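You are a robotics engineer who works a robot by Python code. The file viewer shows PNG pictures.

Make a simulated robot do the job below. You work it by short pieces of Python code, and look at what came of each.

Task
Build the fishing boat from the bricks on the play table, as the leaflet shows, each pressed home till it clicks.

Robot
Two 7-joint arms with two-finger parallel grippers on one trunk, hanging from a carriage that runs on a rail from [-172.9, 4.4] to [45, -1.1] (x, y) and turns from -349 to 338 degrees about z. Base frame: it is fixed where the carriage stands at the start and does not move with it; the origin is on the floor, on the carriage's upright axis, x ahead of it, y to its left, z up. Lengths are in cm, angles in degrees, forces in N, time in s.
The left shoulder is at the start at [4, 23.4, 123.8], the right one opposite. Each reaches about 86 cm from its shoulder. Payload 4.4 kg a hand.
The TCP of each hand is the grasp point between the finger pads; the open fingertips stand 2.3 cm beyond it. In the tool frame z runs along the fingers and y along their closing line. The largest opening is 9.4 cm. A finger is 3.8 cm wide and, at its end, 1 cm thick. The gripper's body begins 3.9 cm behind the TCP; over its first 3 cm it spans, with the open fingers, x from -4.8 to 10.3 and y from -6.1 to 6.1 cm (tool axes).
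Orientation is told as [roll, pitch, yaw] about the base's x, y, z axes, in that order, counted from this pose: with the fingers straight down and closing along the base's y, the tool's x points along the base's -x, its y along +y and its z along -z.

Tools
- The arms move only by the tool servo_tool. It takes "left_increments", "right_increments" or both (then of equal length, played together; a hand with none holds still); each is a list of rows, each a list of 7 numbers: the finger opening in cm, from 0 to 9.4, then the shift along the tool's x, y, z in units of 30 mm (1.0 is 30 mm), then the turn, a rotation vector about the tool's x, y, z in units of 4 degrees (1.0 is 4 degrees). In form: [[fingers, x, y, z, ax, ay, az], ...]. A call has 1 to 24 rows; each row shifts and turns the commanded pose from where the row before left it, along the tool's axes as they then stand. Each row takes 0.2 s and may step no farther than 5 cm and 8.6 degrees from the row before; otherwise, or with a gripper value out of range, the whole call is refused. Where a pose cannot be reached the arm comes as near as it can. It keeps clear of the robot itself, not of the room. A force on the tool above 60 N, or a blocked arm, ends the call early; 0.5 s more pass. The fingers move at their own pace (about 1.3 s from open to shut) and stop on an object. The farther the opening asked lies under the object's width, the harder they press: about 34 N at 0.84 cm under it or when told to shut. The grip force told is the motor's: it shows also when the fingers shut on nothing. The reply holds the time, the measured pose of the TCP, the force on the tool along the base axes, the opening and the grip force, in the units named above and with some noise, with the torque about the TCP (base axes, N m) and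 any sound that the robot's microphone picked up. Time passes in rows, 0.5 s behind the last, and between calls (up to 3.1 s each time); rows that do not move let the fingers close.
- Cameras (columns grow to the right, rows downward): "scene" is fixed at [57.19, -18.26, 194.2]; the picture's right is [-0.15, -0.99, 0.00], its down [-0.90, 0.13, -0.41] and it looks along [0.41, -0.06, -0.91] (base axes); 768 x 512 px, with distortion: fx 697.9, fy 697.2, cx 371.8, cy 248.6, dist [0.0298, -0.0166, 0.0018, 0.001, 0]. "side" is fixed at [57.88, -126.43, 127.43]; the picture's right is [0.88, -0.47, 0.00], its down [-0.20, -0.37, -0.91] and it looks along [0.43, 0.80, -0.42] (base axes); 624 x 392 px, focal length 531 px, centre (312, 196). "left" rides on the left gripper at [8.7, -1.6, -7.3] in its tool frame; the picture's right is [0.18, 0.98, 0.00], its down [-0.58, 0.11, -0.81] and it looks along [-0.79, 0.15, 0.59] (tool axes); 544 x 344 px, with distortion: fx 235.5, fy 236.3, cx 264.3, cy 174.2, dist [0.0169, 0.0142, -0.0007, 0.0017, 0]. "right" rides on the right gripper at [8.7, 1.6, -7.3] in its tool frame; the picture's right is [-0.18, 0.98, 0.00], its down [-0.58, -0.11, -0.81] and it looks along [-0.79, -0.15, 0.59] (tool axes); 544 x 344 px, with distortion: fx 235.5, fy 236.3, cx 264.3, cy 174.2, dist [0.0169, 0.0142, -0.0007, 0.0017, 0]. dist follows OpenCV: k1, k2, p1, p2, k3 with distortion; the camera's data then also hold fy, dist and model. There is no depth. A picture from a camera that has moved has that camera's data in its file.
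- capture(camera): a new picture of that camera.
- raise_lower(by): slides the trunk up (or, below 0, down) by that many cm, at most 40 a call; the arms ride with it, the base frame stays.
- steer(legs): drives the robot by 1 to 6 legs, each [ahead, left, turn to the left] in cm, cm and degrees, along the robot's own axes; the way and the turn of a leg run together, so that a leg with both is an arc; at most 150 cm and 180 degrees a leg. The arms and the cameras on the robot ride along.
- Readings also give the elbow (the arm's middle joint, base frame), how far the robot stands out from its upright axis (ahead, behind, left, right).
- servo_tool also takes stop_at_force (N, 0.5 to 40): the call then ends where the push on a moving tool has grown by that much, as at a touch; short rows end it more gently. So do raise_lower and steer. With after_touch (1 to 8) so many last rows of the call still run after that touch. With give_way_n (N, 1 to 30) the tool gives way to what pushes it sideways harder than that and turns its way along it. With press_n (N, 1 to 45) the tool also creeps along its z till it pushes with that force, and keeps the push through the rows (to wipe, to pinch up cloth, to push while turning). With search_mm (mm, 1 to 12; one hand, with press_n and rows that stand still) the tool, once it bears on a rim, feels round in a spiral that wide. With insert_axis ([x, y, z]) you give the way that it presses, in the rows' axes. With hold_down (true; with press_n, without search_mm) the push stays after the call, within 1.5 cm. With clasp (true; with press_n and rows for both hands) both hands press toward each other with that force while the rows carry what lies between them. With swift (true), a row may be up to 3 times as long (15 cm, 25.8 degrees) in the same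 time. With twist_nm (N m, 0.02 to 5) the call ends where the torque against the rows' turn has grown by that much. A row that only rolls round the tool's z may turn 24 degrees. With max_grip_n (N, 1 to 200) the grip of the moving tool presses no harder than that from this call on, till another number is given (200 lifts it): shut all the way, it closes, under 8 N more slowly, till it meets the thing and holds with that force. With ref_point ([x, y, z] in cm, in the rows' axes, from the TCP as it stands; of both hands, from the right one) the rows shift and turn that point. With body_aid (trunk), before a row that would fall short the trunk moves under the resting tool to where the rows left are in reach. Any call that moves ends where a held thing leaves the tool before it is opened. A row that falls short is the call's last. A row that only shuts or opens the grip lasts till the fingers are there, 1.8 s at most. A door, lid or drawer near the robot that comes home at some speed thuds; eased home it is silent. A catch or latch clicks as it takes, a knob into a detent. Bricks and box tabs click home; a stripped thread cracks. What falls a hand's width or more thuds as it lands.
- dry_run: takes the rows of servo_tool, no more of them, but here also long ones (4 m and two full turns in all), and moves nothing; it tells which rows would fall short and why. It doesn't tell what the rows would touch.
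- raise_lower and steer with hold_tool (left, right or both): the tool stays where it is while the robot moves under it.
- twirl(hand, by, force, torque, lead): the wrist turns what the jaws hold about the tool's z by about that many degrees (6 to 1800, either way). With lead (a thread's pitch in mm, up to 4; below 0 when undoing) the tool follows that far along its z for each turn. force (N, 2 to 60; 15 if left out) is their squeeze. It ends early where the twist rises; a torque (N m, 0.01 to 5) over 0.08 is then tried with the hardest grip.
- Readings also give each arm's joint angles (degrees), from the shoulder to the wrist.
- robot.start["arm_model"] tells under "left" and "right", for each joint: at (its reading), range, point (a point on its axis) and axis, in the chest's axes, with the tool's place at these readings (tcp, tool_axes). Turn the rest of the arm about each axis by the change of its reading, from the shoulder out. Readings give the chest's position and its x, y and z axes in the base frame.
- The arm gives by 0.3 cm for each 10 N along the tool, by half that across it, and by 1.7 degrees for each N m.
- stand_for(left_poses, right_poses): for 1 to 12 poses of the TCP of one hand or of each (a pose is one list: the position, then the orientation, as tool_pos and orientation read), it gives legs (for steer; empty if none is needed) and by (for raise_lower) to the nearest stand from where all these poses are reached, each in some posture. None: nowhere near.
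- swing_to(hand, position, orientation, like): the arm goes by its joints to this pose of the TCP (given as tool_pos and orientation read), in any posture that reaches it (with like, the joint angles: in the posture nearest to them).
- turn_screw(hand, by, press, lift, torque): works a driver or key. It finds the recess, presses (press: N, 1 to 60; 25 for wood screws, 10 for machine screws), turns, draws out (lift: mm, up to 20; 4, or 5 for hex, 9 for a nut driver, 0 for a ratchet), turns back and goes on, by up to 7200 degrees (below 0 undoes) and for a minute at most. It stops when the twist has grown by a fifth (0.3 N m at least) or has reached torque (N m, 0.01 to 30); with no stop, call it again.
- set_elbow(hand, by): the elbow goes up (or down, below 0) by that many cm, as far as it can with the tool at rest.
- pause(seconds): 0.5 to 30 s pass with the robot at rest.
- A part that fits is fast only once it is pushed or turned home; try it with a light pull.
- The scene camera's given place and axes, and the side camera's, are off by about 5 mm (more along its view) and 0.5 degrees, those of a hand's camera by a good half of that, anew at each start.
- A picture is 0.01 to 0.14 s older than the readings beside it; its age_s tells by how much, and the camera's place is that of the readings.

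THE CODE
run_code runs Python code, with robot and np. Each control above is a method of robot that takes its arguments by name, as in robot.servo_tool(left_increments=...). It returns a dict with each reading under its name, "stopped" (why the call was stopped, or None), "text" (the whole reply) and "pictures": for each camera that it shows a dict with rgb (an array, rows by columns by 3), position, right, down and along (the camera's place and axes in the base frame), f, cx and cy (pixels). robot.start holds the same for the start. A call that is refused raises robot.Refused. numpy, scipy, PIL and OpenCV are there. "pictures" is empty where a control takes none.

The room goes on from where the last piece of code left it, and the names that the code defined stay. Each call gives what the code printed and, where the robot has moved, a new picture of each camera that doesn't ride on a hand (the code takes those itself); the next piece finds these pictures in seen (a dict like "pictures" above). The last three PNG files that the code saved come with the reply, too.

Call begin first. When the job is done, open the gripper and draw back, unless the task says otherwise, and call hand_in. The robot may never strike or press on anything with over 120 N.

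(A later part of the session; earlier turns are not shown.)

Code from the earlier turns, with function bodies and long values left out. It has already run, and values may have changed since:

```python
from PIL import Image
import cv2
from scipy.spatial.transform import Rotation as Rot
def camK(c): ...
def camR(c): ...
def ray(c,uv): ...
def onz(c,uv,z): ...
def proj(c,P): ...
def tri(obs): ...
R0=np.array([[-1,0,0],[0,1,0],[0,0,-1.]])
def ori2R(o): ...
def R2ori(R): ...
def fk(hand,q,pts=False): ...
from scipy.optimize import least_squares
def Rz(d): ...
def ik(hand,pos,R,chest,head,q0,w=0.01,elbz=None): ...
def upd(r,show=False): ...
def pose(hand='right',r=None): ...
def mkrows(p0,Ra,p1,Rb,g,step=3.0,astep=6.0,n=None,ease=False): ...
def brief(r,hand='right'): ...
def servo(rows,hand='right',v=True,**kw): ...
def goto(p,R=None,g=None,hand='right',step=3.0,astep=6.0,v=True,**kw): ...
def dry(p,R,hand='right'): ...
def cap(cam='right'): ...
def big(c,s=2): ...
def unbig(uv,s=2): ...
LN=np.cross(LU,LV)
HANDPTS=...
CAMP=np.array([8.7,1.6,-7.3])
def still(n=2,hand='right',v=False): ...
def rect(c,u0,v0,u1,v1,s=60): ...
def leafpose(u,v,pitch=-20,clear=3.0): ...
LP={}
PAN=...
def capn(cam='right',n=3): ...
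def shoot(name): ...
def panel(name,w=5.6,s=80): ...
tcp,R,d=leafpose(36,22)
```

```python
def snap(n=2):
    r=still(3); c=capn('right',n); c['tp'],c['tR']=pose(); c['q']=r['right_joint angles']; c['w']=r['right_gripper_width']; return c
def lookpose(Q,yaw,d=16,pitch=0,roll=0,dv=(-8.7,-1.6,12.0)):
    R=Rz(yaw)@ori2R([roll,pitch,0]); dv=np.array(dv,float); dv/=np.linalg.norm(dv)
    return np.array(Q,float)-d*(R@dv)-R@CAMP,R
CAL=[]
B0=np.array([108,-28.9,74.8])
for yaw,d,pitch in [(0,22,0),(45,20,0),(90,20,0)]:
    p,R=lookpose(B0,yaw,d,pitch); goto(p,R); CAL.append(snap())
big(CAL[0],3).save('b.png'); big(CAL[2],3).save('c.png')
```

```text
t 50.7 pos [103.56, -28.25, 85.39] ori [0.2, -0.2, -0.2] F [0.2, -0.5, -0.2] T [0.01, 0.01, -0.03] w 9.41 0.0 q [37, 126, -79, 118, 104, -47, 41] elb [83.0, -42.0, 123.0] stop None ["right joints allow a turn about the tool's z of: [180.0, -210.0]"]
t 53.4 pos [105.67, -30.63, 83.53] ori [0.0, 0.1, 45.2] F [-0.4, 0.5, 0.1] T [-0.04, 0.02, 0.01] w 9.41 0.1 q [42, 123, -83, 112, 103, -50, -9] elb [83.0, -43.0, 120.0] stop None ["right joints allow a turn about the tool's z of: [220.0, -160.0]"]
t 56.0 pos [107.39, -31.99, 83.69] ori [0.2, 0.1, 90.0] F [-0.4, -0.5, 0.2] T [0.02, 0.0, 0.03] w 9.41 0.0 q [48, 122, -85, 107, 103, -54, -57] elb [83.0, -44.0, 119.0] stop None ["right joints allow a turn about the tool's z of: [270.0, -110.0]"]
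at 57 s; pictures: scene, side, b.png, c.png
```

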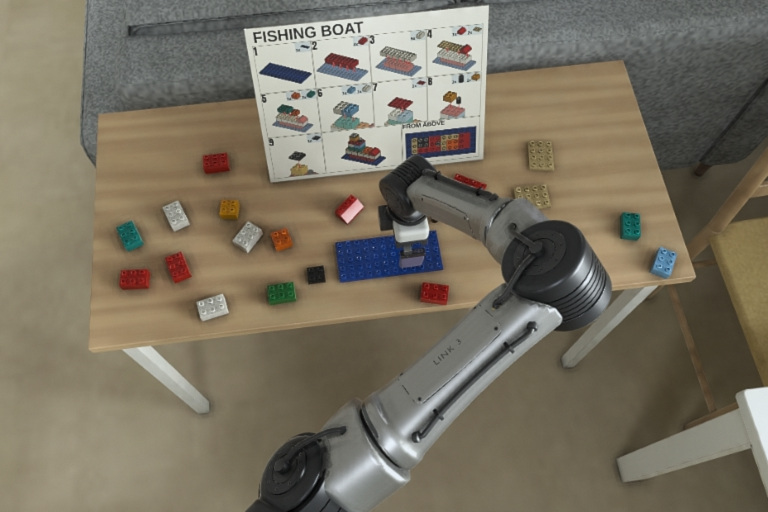

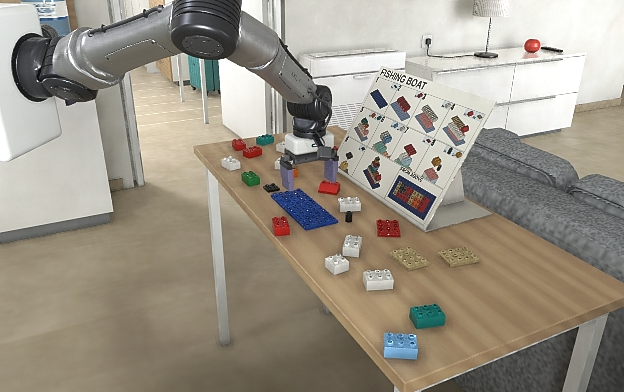

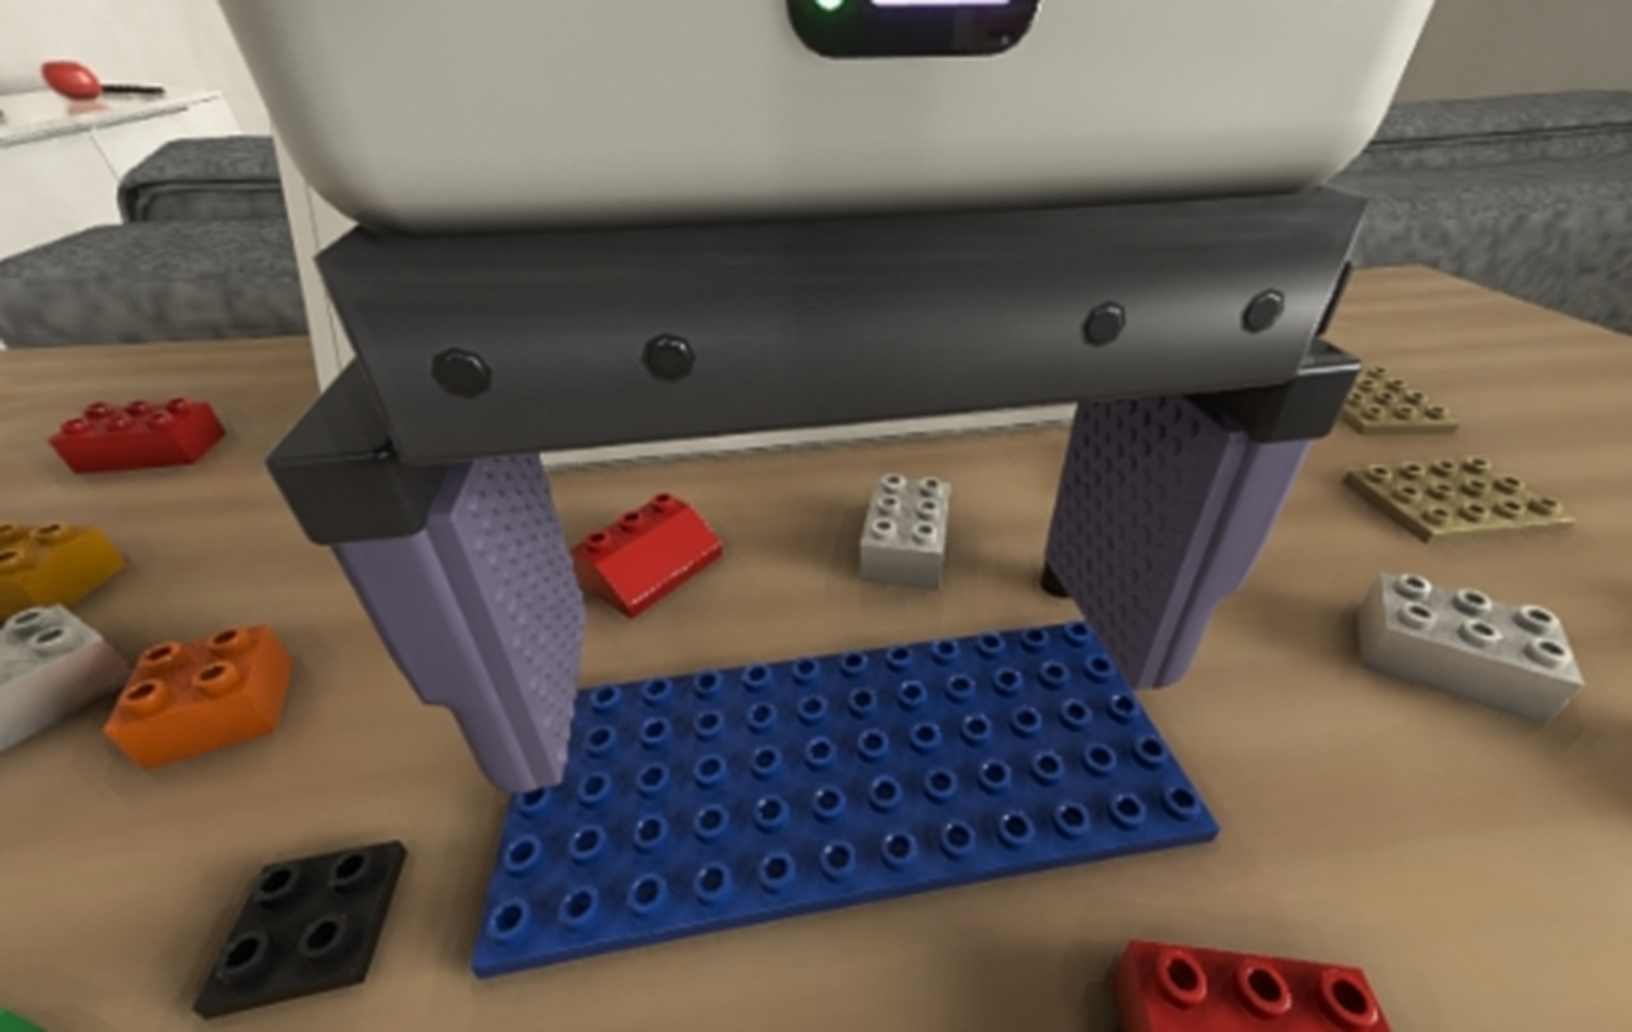

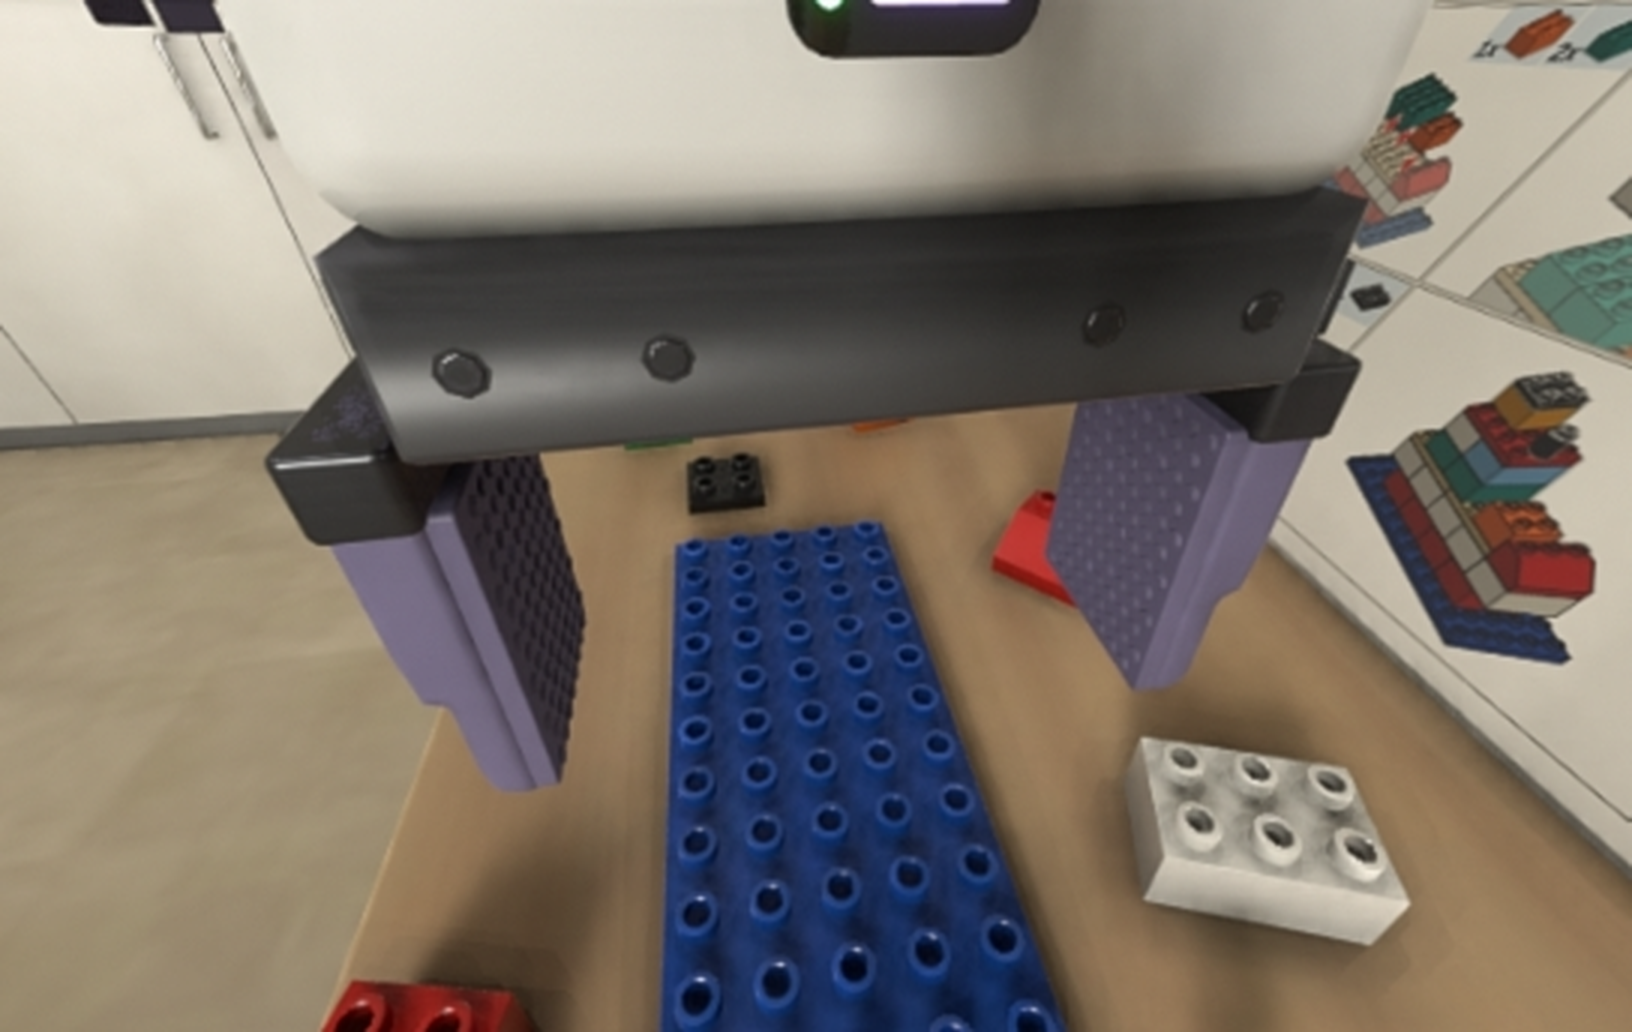

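```python
for yaw,d,pitch,roll,off in [(90,17,0,0,(0,-3)),(90,24,20,0,(0,0)),(90,20,0,15,(0,3)),(120,20,10,-12,(0,0)),(45,24,20,0,(0,0)),(0,20,22,0,(0,0)),(-45,20,0,0,(0,0)),(-90,20,0,0,(0,0)),(-90,17,0,0,(0,3)),(-90,24,20,0,(0,0)),(-90,20,0,-15,(0,-2))]:
    p,R=lookpose(B0+[off[0],off[1],0],yaw,d,pitch,roll)
    low=(p+HANDPTS@R.T)[:,2].min()
    if low<78.2: p=p+[0,0,78.2-low]
    goto(p,R); CAL.append(snap())
Image.fromarray(np.vstack([np.hstack([c['rgb'][::-1,::-1] for c in CAL[i:i+3]]) for i in (2,5,8,11)])).save('b.png')
```

```text
t 57.4 pos [107.76, -33.03, 81.28] ori [0.1, 0.0, 89.9] F [-0.3, -0.3, -0.4] T [0.0, -0.01, 0.01] w 9.41 0.1 q [48, 120, -89, 105, 103, -51, -59] elb [84.0, -44.0, 118.0] stop None ["right joints allow a turn about the tool's z of: [270.0, -110.0]"]
t 59.3 pos [106.99, -29.77, 87.87] ori [-0.4, 19.9, 89.9] F [-0.4, -1.2, 0.2] T [0.0, 0.01, -0.01] w 9.41 0.0 q [37, 122, -70, 115, 89, -70, -38] elb [85.0, -41.0, 121.0] stop None ["right joints allow a turn about the tool's z of: [210.0, -130.0]"]
t 61.5 pos [109.92, -28.87, 83.33] ori [15.4, 0.1, 90.0] F [0.4, -0.6, 0.0] T [-0.04, 0.01, -0.01] w 9.41 0.1 q [43, 112, -77, 95, 114, -72, -62] elb [89.0, -41.0, 116.0] stop None ["right joints allow a turn about the tool's z of: [260.0, -110.0]"]
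t 64.4 pos [106.37, -31.27, 83.81] ori [-11.9, 10.0, 120.0] F [0.0, -0.2, 0.4] T [0.02, -0.01, 0.0] w 9.41 0.1 q [46, 127, -88, 118, 80, -40, -68] elb [81.0, -44.0, 121.0] stop None ["right joints allow a turn about the tool's z of: [250.0, -110.0]"]
t 68.3 pos [106.84, -28.97, 87.95] ori [0.2, 19.8, 45.0] F [0.2, -0.1, 0.1] T [0.02, 0.0, 0.01] w 9.41 0.0 q [38, 118, -68, 106, 104, -79, -4] elb [87.0, -41.0, 119.0] stop None ["right joints allow a turn about the tool's z of: [180.0, -170.0]"]
t 71.1 pos [108.76, -28.36, 84.08] ori [0.0, 21.7, -0.1] F [-0.3, -0.8, 0.3] T [0.0, 0.02, 0.01] w 9.41 0.0 q [38, 112, -73, 94, 119, -76, 27] elb [89.0, -40.0, 116.0] stop None ["right joints allow a turn about the tool's z of: [170.0, -200.0]"]
t 73.9 pos [106.12, -26.24, 83.5] ori [-0.1, 0.0, -45.1] F [0.0, -0.2, -0.6] T [-0.02, 0.0, -0.02] w 9.41 0.1 q [30, 121, -73, 114, 105, -46, 87] elb [86.0, -40.0, 122.0] stop None ["right joints allow a turn about the tool's z of: [130.0, -260.0]"]
t 76.7 pos [108.53, -26.04, 83.55] ori [0.1, 0.1, -90.1] F [0.6, -1.0, -0.6] T [0.03, 0.03, -0.02] w 9.41 0.1 q [26, 120, -69, 110, 109, -46, 129] elb [88.0, -39.0, 122.0] stop None ["right joints allow a turn about the tool's z of: [80.0, -300.0]"]
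t 78.0 pos [108.24, -24.55, 81.42] ori [0.1, 0.1, -90.0] F [-0.4, -0.1, -0.1] T [-0.02, 0.05, -0.03] w 9.41 0.1 q [24, 117, -68, 110, 105, -44, 133] elb [89.0, -39.0, 121.0] stop None ["right joints allow a turn about the tool's z of: [40.0, -300.0]"]
t 80.0 pos [108.83, -27.98, 87.71] ori [0.3, 19.8, -89.8] F [0.1, -0.3, -0.9] T [0.02, -0.02, 0.05] w 9.41 0.0 q [45, 124, -81, 104, 132, -50, 102] elb [82.0, -43.0, 120.0] stop None ["right joints allow a turn about the tool's z of: [90.0, -290.0]"]
t 82.1 pos [110.82, -28.04, 83.07] ori [-14.9, 0.0, -90.2] F [0.0, 0.1, 0.6] T [0.01, 0.02, 0.01] w 9.41 0.1 q [28, 112, -68, 94, 120, -66, 116] elb [90.0, -39.0, 117.0] stop None ["right joints allow a turn about the tool's z of: [60.0, -290.0]"]
at 83 s; pictures: scene, side, b.png
```

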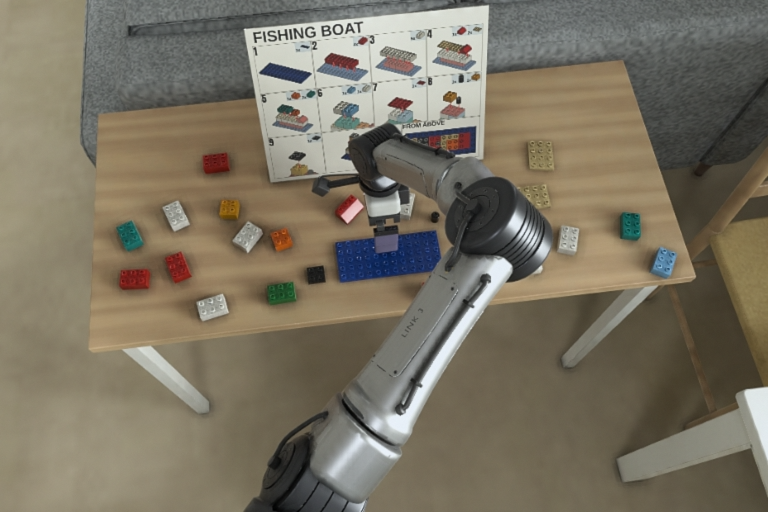

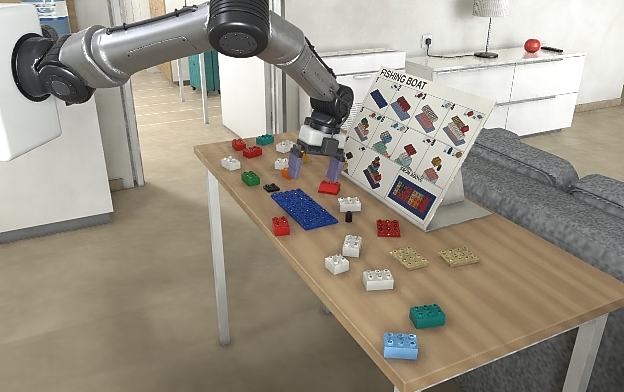

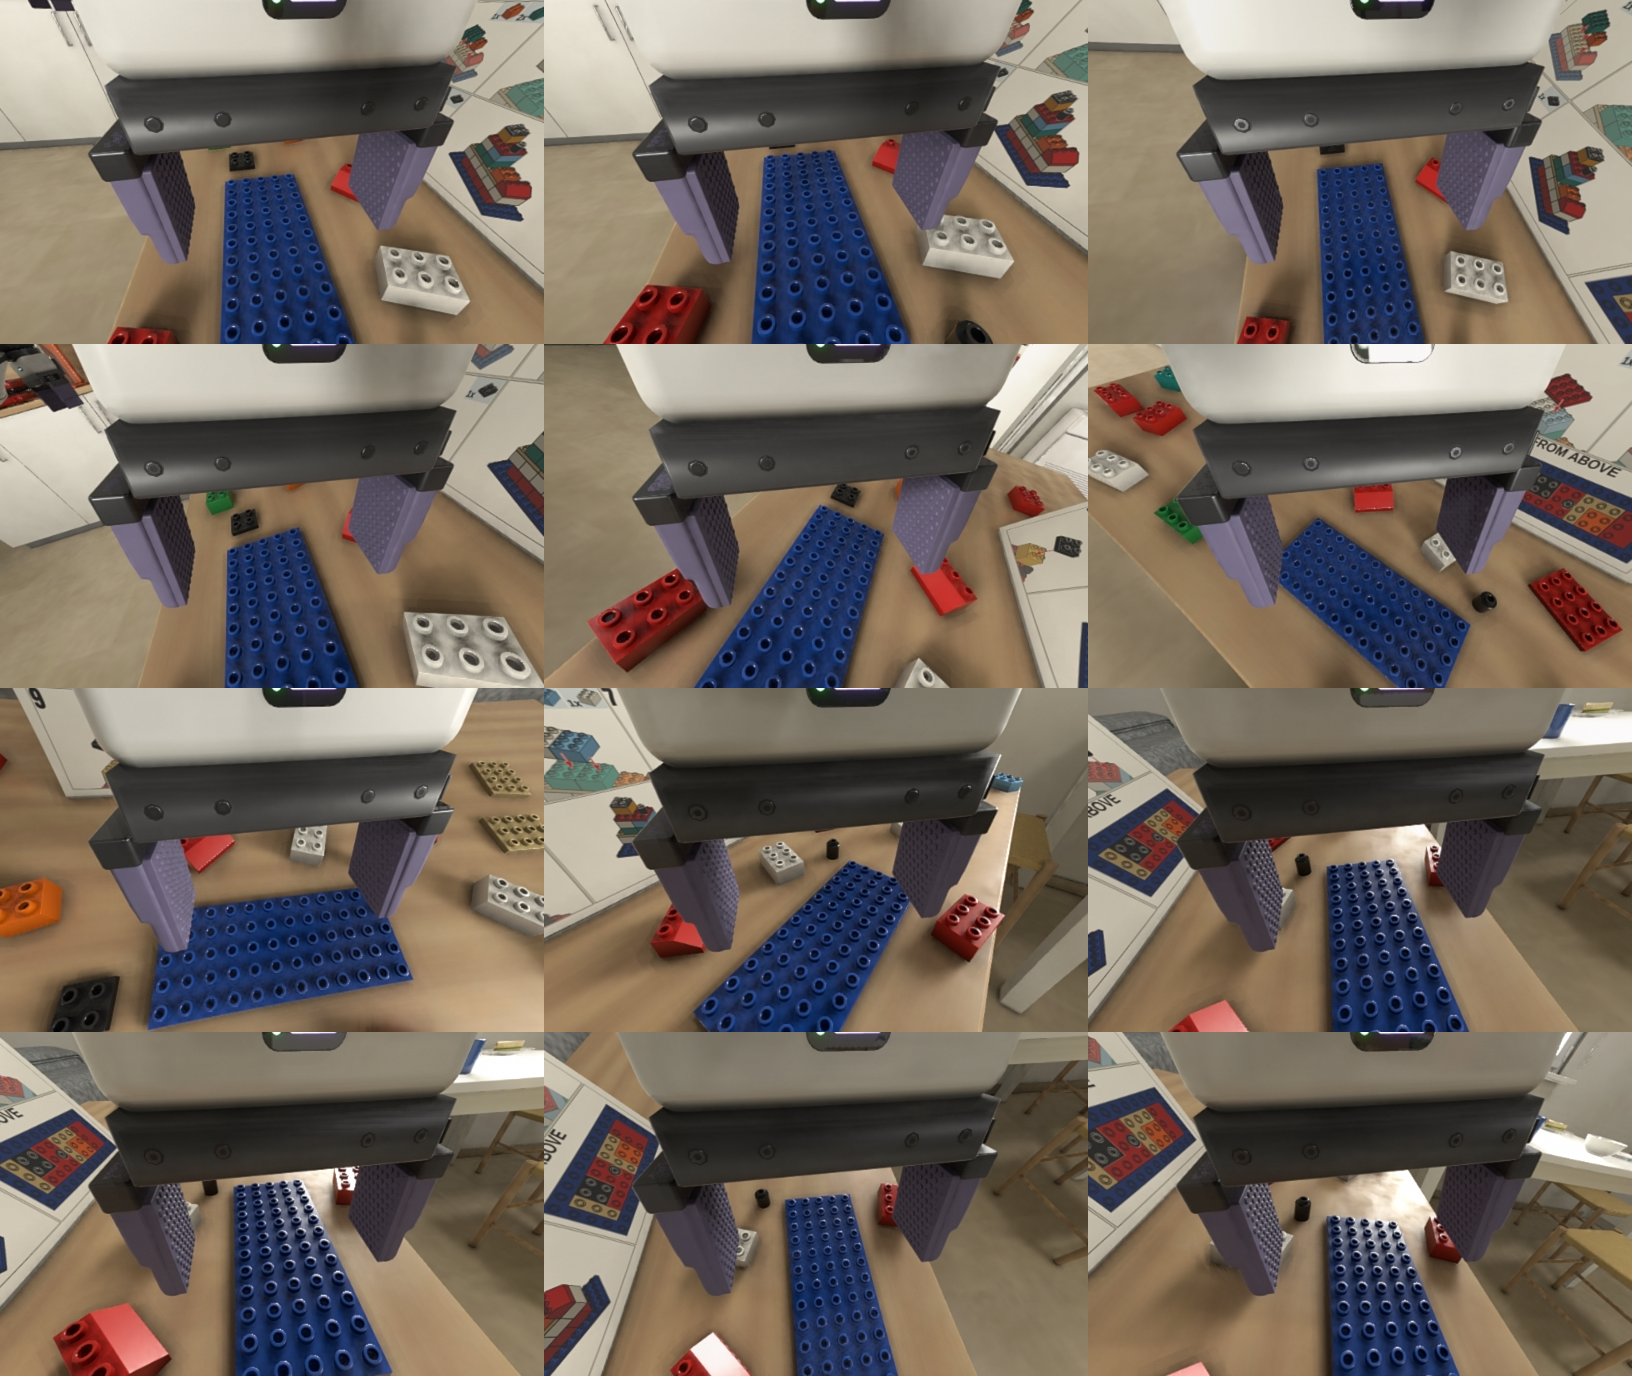

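```python
def rectT(c,T,R,xr,yr,s=40,z=0,mask=False):
    # plane of object frame (origin T, axes R); image: col = x, row = -y
    xs=np.arange(xr[0],xr[1]+1e-9,1/s); ys=np.arange(yr[1],yr[0]-1e-9,-1/s)
    X,Y=np.meshgrid(xs,ys); P=np.stack([X,Y,np.full_like(X,z)],-1).reshape(-1,3)@R.T+T
    m=fproj(c,P).reshape(X.shape+(2,)).astype(np.float32)
    return cv2.remap(c['rgb'],m[...,0],m[...,1],cv2.INTER_CUBIC)
def fproj(c,P):
    K,d=camK(c); Q=(np.asarray(P,float).reshape(-1,3)-c['position'])@camR(c)
    z=np.maximum(Q[:,2],1e-3); x=Q[:,0]/z;y=Q[:,1]/z;r2=np.minimum(x*x+y*y,6)
    k=1+d[0]*r2+d[1]*r2*r2+d[4]*r2**3
    xd=x*k+2*d[2]*x*y+d[3]*(r2+2*x*x); yd=y*k+d[2]*(r2+2*y*y)+2*d[3]*x*y
    return np.c_[K[0,0]*xd+K[0,2],K[1,1]*yd+K[1,2]]
# model frame: X along the boat to the bow (about -y), Y to the far side (about +x)
ims=[]
for i in (0,2,3,4,8,10):
    im=rectT(CAL[i],np.array([108,-29,75.3]),Rz(-92),(-11,11),(-5.5,5.5),40)
    im=np.clip(im*1.8,0,255).astype(np.uint8)
    for x in range(0,880,40): im[::4,x]=255
    for y in range(0,440,40): im[y+20,::4]=255
    ims.append(im)
Image.fromarray(np.vstack([np.hstack(ims[i:i+2]) for i in (0,2,4)])).save('b.png')
```

```text
at 83 s; pictures: b.png
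```

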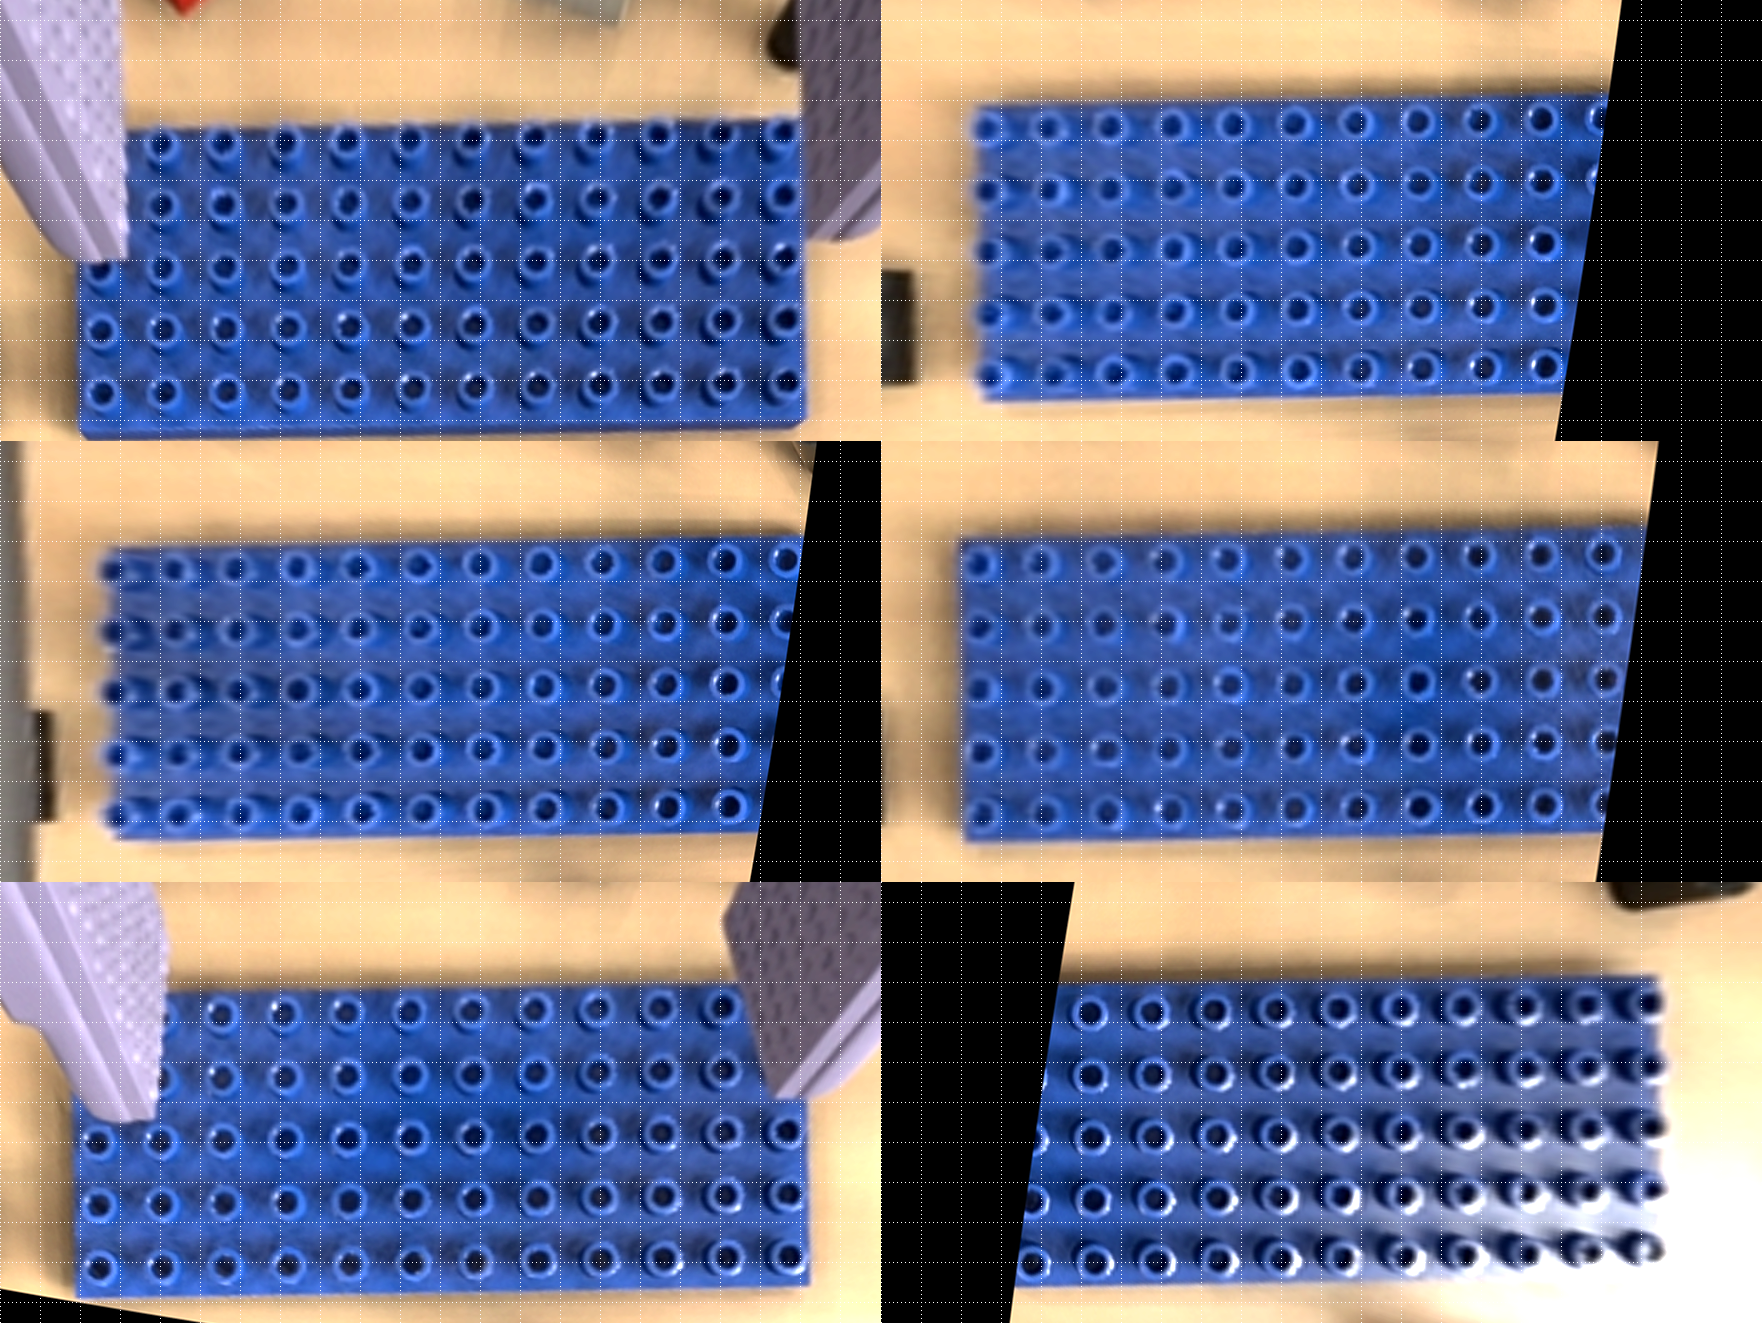

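```python
from scipy import ndimage as ndi
def gray(c):
    if 'g' not in c:
        a=c['rgb'].astype(np.float32); c['g']=np.log(a.max(2)*0.7+a.mean(2)*0.3+12)
    return c['g']
def findstud(c,P,R=np.eye(3),rad=0.45,s=40,rin=0.19,rout=0.37):
    n=int((rad+0.5)*s); g=np.arange(-n,n+1)/s
    X,Y=np.meshgrid(g,g); W=P+X[...,None]*R[:,0]+Y[...,None]*R[:,1]
    m=fproj(c,W.reshape(-1,3)).reshape(X.shape+(2,)).astype(np.float32)
    k=int(0.45*s); mm=m[n-k:n+k+1,n-k:n+k+1]
    if mm[...,0].min()<1 or mm[...,1].min()<1 or mm[...,0].max()>c['rgb'].shape[1]-2 or mm[...,1].max()>c['rgb'].shape[0]-2: return None
    I=cv2.remap(gray(c),m[...,0],m[...,1],cv2.INTER_CUBIC,borderMode=cv2.BORDER_REPLICATE)
    I=cv2.GaussianBlur(I,(0,0),0.03*s)
    h=int(rad*s); gg=np.arange(-h,h+1,dtype=np.float32)+n; U,V=np.meshgrid(gg,gg)
    D=[]
    for a in np.arange(24)*np.pi/12:
        ca,sa=np.float32(np.cos(a)*s),np.float32(np.sin(a)*s)
        D.append(cv2.remap(I,U+ca*np.float32(rout),V+sa*np.float32(rout),cv2.INTER_LINEAR)-cv2.remap(I,U+ca*np.float32(rin),V+sa*np.float32(rin),cv2.INTER_LINEAR))
    D=np.array(D); m0=D.mean(0); t=max(m0.max(),0.05)
    S=(t*np.tanh(D/t)).mean(0); S=cv2.GaussianBlur(S,(0,0),1.0)
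    j,i=np.unravel_index(S.argmax(),S.shape)
    if min(i,j)==0 or max(i,j)==2*h: return None
    di=0.5*(S[j,i-1]-S[j,i+1])/(S[j,i-1]-2*S[j,i]+S[j,i+1]); dj=0.5*(S[j-1,i]-S[j+1,i])/(S[j-1,i]-2*S[j,i]+S[j+1,i])
    Q=P+R[:,0]*(i+di-h)/s+R[:,1]*(j+dj-h)/s
    return Q,fproj(c,Q)[0],float(S[j,i]),float((D[:,j,i]>0.25*S[j,i]).mean())
PIT=1.6
def grid(nx,ny,z=0): return np.array([[(i-(nx-1)/2)*PIT,(j-(ny-1)/2)*PIT,z] for i in range(nx) for j in range(ny)])
G=grid(12,5)
# nominal hand-eye from the pictures' data
HE_R=Rot.from_matrix([c['tR'].T@camR(c) for c in CAL]).mean().as_matrix(); HE_t=np.mean([c['tR'].T@(c['position']-c['tp']) for c in CAL],0)
print(HE_t,np.std([c['tR'].T@(c['position']-c['tp']) for c in CAL],0)); print(HE_R)
for c in CAL:
    c['pos0']=np.array(c['position']); c['R0']=camR(c)
def setcam(c,p,R):
    c=dict(c); c['position']=p; c['right'],c['down'],c['along']=R[:,0],R[:,1],R[:,2]; return c
def corr(c,x):
    return setcam(c,c['pos0']+c['R0']@HE_R.T@x[:3],c['R0']@Rot.from_rotvec(np.radians(x[3:6])).as_matrix())
x=np.zeros(11); x[6:]=[107.4,-29.0,75.1,-91,1.0]
def basepts(x): return (G*x[10])@Rz(x[9]).T+x[6:9]
for it in range(3):
    OBS=[]
    for k,c in enumerate(CAL):
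        gray(c); cc=corr(c,x); W=basepts(x)
        for i,P in enumerate(W):
            v=cc['position']-P
            if v[2]/np.linalg.norm(v)<0.62: continue
            f=findstud(cc,P,rad=0.6 if it==0 else 0.35)
            if f and f[2]>0.2 and f[3]>0.9: OBS.append((k,i,f[1]))
    def res(x):
        W=basepts(x); out=[]
        for k,c in enumerate(CAL):
            o=[q for q in OBS if q[0]==k]
            out.append((fproj(corr(c,x),W[[q[1] for q in o]])-np.array([q[2] for q in o]).reshape(-1,2)).ravel())
        return np.concatenate(out+[(x[10:11]-1)*1e4])
    s=least_squares(res,x,loss='soft_l1',f_scale=0.5); x=s.x
    print(len(OBS),x,np.sqrt(np.mean(s.fun**2)),np.median(np.abs(s.fun)))
XC=x.copy()
# per view: free pose of the base against the global one
for k,c in enumerate(CAL):
    o=[q for q in OBS if q[0]==k]; cc=corr(c,x)
    def r2(y): return (fproj(cc,(G[[q[1] for q in o]])@Rz(y[3]).T+y[:3])-np.array([q[2] for q in o])).ravel()
    s=least_squares(r2,x[6:10],loss='soft_l1',f_scale=0.3); print(k,len(o),s.x-x[6:10],round(np.sqrt(np.mean(s.fun**2)),2),np.round(R2ori(c['tR'])))
```

```text
[ 8.752  1.668 -7.4  ] [0.134 0.083 0.075]
[[-0.184 -0.581 -0.793]
 [ 0.983 -0.108 -0.148]
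 [ 0.    -0.806  0.591]]
668 [  0.218   0.202  -0.056  -0.505   0.106  -0.203 107.202 -28.896  74.999 -90.732   1.   ] 0.7645260594775883 0.4245021180509383
672 [  0.217   0.202  -0.057  -0.503   0.105  -0.204 107.202 -28.896  74.998 -90.731   1.   ] 0.7639392516328102 0.4213182297676781
672 [  0.217   0.202  -0.057  -0.503   0.105  -0.205 107.202 -28.896  74.998 -90.73    1.   ] 0.7640472015322015 0.42195271416190394
0 58 [-0.005 -0.025 -0.008 -0.011] 0.13 [ 0. -0. -0.]
1 52 [ 0.086 -0.005 -0.102 -0.062] 0.12 [-0.  0. 45.]
2 44 [-0.024  0.046 -0.049 -0.098] 0.11 [ 0.  0. 90.]
3 39 [-0.044  0.025 -0.063 -0.143] 0.14 [ 0.  0. 90.]
4 52 [ 0.082 -0.003  0.008 -0.041] 0.1 [-0. 20. 90.]
5 39 [ 0.032  0.047  0.127 -0.078] 0.1 [15.  0. 90.]
6 51 [ 0.013 -0.026  0.009  0.026] 0.15 [-12.  10. 120.]
7 56 [-0.014  0.06  -0.001  0.124] 0.09 [ 0. 20. 45.]
8 54 [-0.007 -0.002  0.089 -0.02 ] 0.09 [ 0. 22.  0.]
9 50 [-0.092  0.048 -0.007 -0.059] 0.16 [ -0.   0. -45.]
10 45 [ 0.117 -0.02   0.079 -0.098] 0.13 [  0.   0. -90.]
11 40 [-0.103 -0.079  0.015 -0.215] 0.12 [  0.   0. -90.]
12 54 [ 0.136  0.141 -0.001 -0.139] 0.09 [  0.  20. -90.]
13 38 [ 0.007  0.024 -0.021 -0.124] 0.12 [-15.   0. -90.]
at 83 s; pictures: none, as the robot has not moved
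```

```python
def fitbase(c,y0,x=None,pts=None,rad=0.4,v=False):
    cc=corr(c,XC if x is None else x); pts=G if pts is None else pts
    W=pts@Rz(y0[3]).T+y0[:3]; o=[]
    for i,P in enumerate(W):
        d=cc['position']-P
        if d[2]/np.linalg.norm(d)<0.6: continue
        f=findstud(cc,P,rad=rad)
        if f and f[2]>0.2 and f[3]>0.9: o.append((i,f[1]))
    def r2(y): return (fproj(cc,(pts[[q[0] for q in o]])@Rz(y[3]).T+y[:3])-np.array([q[1] for q in o])).ravel()
    s=least_squares(r2,y0,loss='soft_l1',f_scale=0.3); return s.x,len(o),np.sqrt(np.mean(s.fun**2))
def raw():
    c=cap(); c['pos0']=np.array(c['position']); c['R0']=camR(c); return c
p,R=lookpose(B0,90,20); goto(p,R,v=False)
for i in range(6):
    r=still(2) if i<4 else upd(robot.pause(seconds=0.5))
    c=raw(); y,n,e=fitbase(c,XC[6:10])
    print(r['right_tool_pos'],r['right_orientation'],r['right_joint angles'],c['position'],y-XC[6:10],n)
for dp in ([1,0,0],[-1,0,0],[0,1,0],[0,-1,0],[0,0,1],[0,0,-1]):
    r=servo([[9.4]+list(R.T@np.array(dp)/3)+[0,0,0]]+[[9.4,0,0,0,0,0,0]]*2,v=False)
    r2=upd(robot.pause(seconds=0.5))
    c=raw(); y,n,e=fitbase(c,XC[6:10])
    print(dp,r['right_tool_pos'],r2['right_tool_pos'],r2['right_orientation'],c['position'],y-XC[6:10],n)
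print(r['text'])
```

```text
[109.18, -30.41, 83.39] [-7.4, -7.6, 177.2] [-4.0, 124.9, -66.7, 98.7, 162.6, -39.0, 173.6] [118.55 -33.36  89.28] [-0.102 -0.009 -0.058  0.085] 54
[109.19, -30.4, 83.39] [-7.4, -7.6, 177.2] [-3.9, 125.0, -66.7, 98.7, 162.6, -39.0, 173.6] [118.56 -33.36  89.29] [-0.094 -0.016 -0.053  0.083] 54
[109.19, -30.4, 83.39] [-7.4, -7.6, 177.2] [-3.9, 124.9, -66.7, 98.7, 162.6, -39.0, 173.6] [118.56 -33.36  89.28] [-0.095 -0.016 -0.062  0.081] 54
[109.19, -30.4, 83.39] [-7.4, -7.6, 177.2] [-3.9, 124.9, -66.7, 98.7, 162.6, -39.0, 173.6] [118.56 -33.36  89.28] [-0.094 -0.015 -0.059  0.083] 54
[109.19, -30.4, 83.39] [-7.4, -7.6, 177.2] [-3.9, 124.9, -66.7, 98.7, 162.6, -39.0, 173.6] [118.55 -33.36  89.28] [-0.103 -0.016 -0.057  0.084] 54
[109.19, -30.4, 83.39] [-7.4, -7.6, 177.2] [-3.9, 124.9, -66.7, 98.7, 162.6, -39.0, 173.6] [118.56 -33.36  89.28] [-0.094 -0.016 -0.059  0.083] 54
[1, 0, 0] [109.19, -29.69, 83.51] [109.19, -29.68, 83.51] [-7.5, -7.7, 178.0] [118.59 -32.38  89.45] [-0.061  0.055 -0.007  0.208] 55
[-1, 0, 0] [109.13, -30.33, 83.32] [109.13, -30.34, 83.33] [-7.6, -7.6, 177.5] [118.61 -33.1   89.3 ] [0.064 0.05  0.018 0.17 ] 54
[0, 1, 0] [108.06, -30.19, 83.45] [108.05, -30.2, 83.43] [-7.5, -7.6, 177.5] [117.38 -33.18  89.42] [-0.118 -0.037 -0.045  0.05 ] 52
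[0, -1, 0] [109.0, -30.23, 83.37] [109.01, -30.24, 83.39] [-7.5, -7.7, 177.4] [118.33 -33.2   89.3 ] [-0.103  0.013  0.033  0.106] 53
[0, 0, 1] [109.29, -30.46, 84.37] [109.29, -30.47, 84.37] [-7.5, -7.7, 177.4] [118.63 -33.39  90.21] [-0.037  0.01  -0.074  0.059] 55
[0, 0, -1] [109.14, -30.45, 83.35] [109.15, -30.46, 83.38] [-7.7, -7.5, 177.5] [118.5  -33.42  89.22] [-0.08  -0.006 -0.111  0.122] 54
time: 97.1
left_tool_pos: [62.72, 43.93, 89.35]
left_orientation: [0.0, 0.1, 50.9]
left_ft_force: [-0.1, -0.3, 1.0]
left_mean force: [-0.33, 0.17, 0.24]
left_torque: [-0.01, -0.01, -0.01]
left_gripper_width: 9.42
left_gripper_force: 0.1
left_joint angles: [61.1, 33.0, -55.3, 114.5, 73.9, -115.1, 70.5]
left_elbow: [33.42, 51.21, 92.35]
right_tool_pos: [109.14, -30.45, 83.35]
right_orientation: [-7.6, -7.7, 177.5]
right_ft_force: [0.1, -0.2, 0.7]
right_mean force: [-0.19, -0.02, -0.1]
right_torque: [-0.01, -0.01, 0.0]
right_gripper_width: 9.41
right_gripper_force: 0.0
right_joint angles: [-4.0, 125.0, -66.9, 98.7, 162.8, -39.0, 173.1]
right_elbow: [92.17, -31.48, 125.69]
right joints allow a turn about the tool's z of: [0.0, -360.0]
trunk travel left (down, up): [-20.5, 56.5]
robot x, y, heading: [44.69, -1.21, 50.6]
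stands out: [51.3, 9.4, 49.6, 80.7]
chest position: [44.7, -1.12, 106.85]
chest axes: [[0.6323, 0.7747, 0.0], [-0.7747, 0.6323, 0.0], [0.0, 0.0, 1.0]]
at 98 s; pictures: scene, side
```

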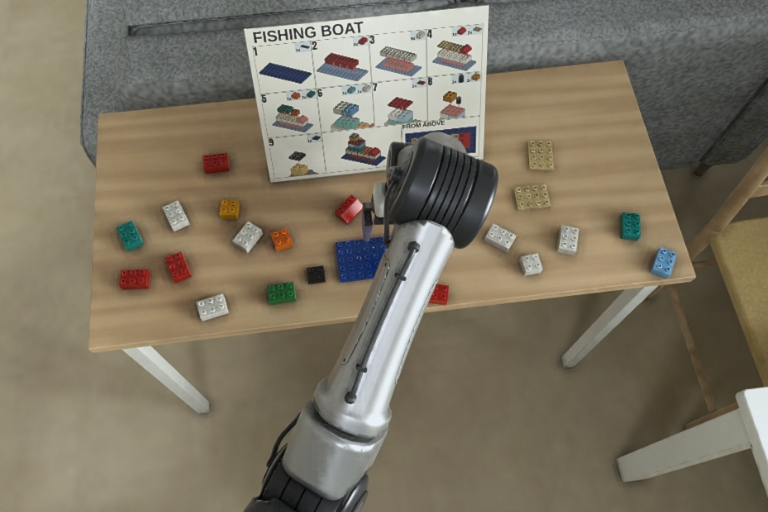

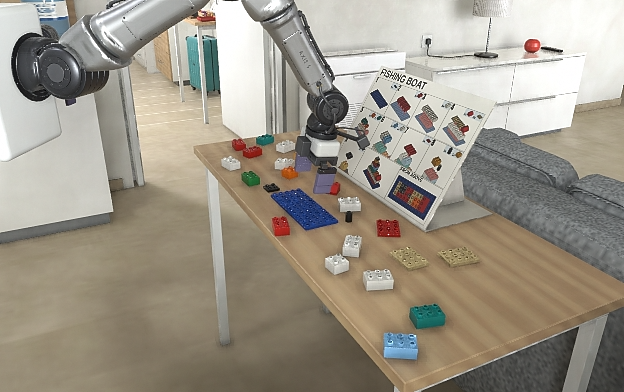

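```python
def split(R,lo=-135):
    # R = Rz(yaw) @ tilt @ R0 ; yaw kept within [lo, lo+360)
    q=Rot.from_matrix(R@R0.T).as_quat(); yaw=np.degrees(2*np.arctan2(q[2],q[3])); yaw=(yaw-lo)%360+lo
    tilt=Rot.from_matrix(R@R0.T@Rz(-yaw)).as_rotvec()
    return yaw,tilt
def join(yaw,tilt): return Rot.from_rotvec(tilt).as_matrix()@Rz(yaw)@R0
def pathrows(p0,Ra,p1,Rb,g,step=3.0,astep=6.0,ya=None,n=None):
    y0,t0=split(Ra); y1,t1=split(Rb)
    if ya is not None: y0=ya
    d=np.array(p1,float)-p0
    ang=np.hypot(y1-y0,np.degrees(np.linalg.norm(t1-t0)))*1.05
    if n is None: n=max(1,int(np.ceil(max(np.linalg.norm(d)/step,ang/astep)-1e-9)))
    rows=[];R=Ra
    for i in range(1,n+1):
        Rn=join(y0+(y1-y0)*i/n,t0+(t1-t0)*i/n)
        rows.append([float(g)]+list(map(float,R.T@(d/n)/3.0))+list(map(float,np.degrees(Rot.from_matrix(R.T@Rn).as_rotvec())/4)))
        R=Rn
    return rows
p0,Ra=pose()
servo(pathrows(p0,Ra,[107,-30,88],ori2R([0,0,-90]),9.4,ya=split(Ra)[0]-360))
p0,Ra=pose(); p,R=lookpose(B0,90,20)
servo(pathrows(p0,Ra,p,R,9.4))
def pnp(c,y0=None,pts=None,rad=0.4):
    # true tool pose in the world (as the base plate defines it)
    y0=XC[6:10] if y0 is None else y0
    cc=corr(c,XC); pts=G if pts is None else pts
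    W=pts@Rz(y0[3]).T+y0[:3]; o=[]
    for i,P in enumerate(W):
        d=cc['position']-P
        if d[2]/np.linalg.norm(d)<0.6: continue
        f=findstud(cc,P,rad=rad)
        if f and f[2]>0.2 and f[3]>0.9: o.append((i,f[1]))
    Rc=camR(cc)
    def mk(y): return setcam(cc,cc['position']+y[:3],Rot.from_rotvec(np.radians(y[3:])).as_matrix()@Rc)
    s=least_squares(lambda y:(fproj(mk(y),W[[q[0] for q in o]])-np.array([q[1] for q in o])).ravel(),np.zeros(6),loss='soft_l1',f_scale=0.3)
    c2=mk(s.x); Rt=camR(c2)@(HE_R@Rot.from_rotvec(np.radians(XC[3:6])).as_matrix()).T
    return c2['position']-Rt@(np.array([8.7,1.6,-7.3])+XC[:3]),Rt,len(o)
for dp in ([0,0,0],[1,0,0],[-1,0,0],[0,1,0],[0,-1,0],[0,0,1],[0,0,-1],[0.1,0,0],[0.1,0,0],[-0.1,0,0],[-0.1,0,0]):
    r=servo([[9.4]+list(R.T@np.array(dp)/3)+[0,0,0]]+[[9.4,0,0,0,0,0,0]]*2,v=False)
    c=raw(); tp,tR,n=pnp(c)
    print(dp,r['right_tool_pos'],r['right_orientation'],c['position'],'vis',tp,R2ori(tR),n)
```

```text
t 101.4 pos [106.99, -29.77, 88.11] ori [0.3, -0.3, -89.9] F [0.2, 0.3, 0.2] T [0.01, 0.0, -0.01] w 9.41 0.1 q [13, 131, -69, 111, 128, -37, 111] elb [86.0, -35.0, 129.0] stop None ["right joints allow a turn about the tool's z of: [90.0, -300.0]"]
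t 108.5 pos [107.24, -31.91, 83.59] ori [0.6, 0.2, 89.8] F [0.1, 0.1, -0.4] T [0.03, -0.02, -0.02] w 9.41 0.0 q [45, 122, -84, 107, 105, -52, -58] elb [84.0, -43.0, 119.0] stop None ["right joints allow a turn about the tool's z of: [270.0, -110.0]"]
[0, 0, 0] [107.24, -31.95, 83.61] [0.5, 0.2, 89.7] [105.62 -40.57  90.92] vis [107.342 -31.884  83.67 ] [ 0.893  0.523 89.68 ] 50
[1, 0, 0] [108.13, -31.96, 83.49] [0.5, 0.2, 89.7] [106.51 -40.65  90.97] vis [108.223 -31.898  83.686] [ 0.858  0.611 89.674] 50
[-1, 0, 0] [107.48, -31.89, 83.6] [0.5, 0.3, 89.6] [105.69 -40.42  91.04] vis [107.417 -31.827  83.716] [ 0.822  0.607 89.643] 49
[0, 1, 0] [107.4, -31.04, 83.61] [0.5, 0.3, 89.7] [105.77 -39.59  91.05] vis [107.37  -30.968  83.695] [ 0.839  0.55  89.685] 47
[0, -1, 0] [107.32, -31.92, 83.42] [0.5, 0.2, 89.6] [105.7  -40.68  90.81] vis [107.37  -31.948  83.574] [ 0.819  0.502 89.661] 49
[0, 0, 1] [107.44, -32.03, 84.48] [0.5, 0.2, 89.7] [105.69 -40.64  91.94] vis [107.472 -31.973  84.643] [ 0.859  0.511 89.685] 47
[0, 0, -1] [107.5, -31.94, 83.56] [0.5, 0.2, 89.6] [105.85 -40.63  91.01] vis [107.475 -31.859  83.65 ] [ 0.889  0.556 89.656] 50
[0.1, 0, 0] [107.49, -31.96, 83.58] [0.5, 0.2, 89.7] [105.84 -40.64  91.04] vis [107.47  -31.877  83.686] [ 0.849  0.581 89.666] 50
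[0.1, 0, 0] [107.47, -31.87, 83.53] [0.5, 0.2, 89.7] [105.97 -40.58  91.03] vis [107.578 -31.894  83.681] [ 0.879  0.548 89.668] 50
[-0.1, 0, 0] [107.48, -32.0, 83.73] [0.5, 0.2, 89.7] [105.64 -40.43  91.21] vis [107.465 -31.87   83.666] [ 0.85   0.526 89.687] 30
[-0.1, 0, 0] [107.26, -31.95, 83.6] [0.5, 0.2, 89.7] [105.71 -40.57  91.04] vis [107.375 -31.855  83.682] [ 0.818  0.53  89.667] 50
at 117 s; pictures: scene, side
```

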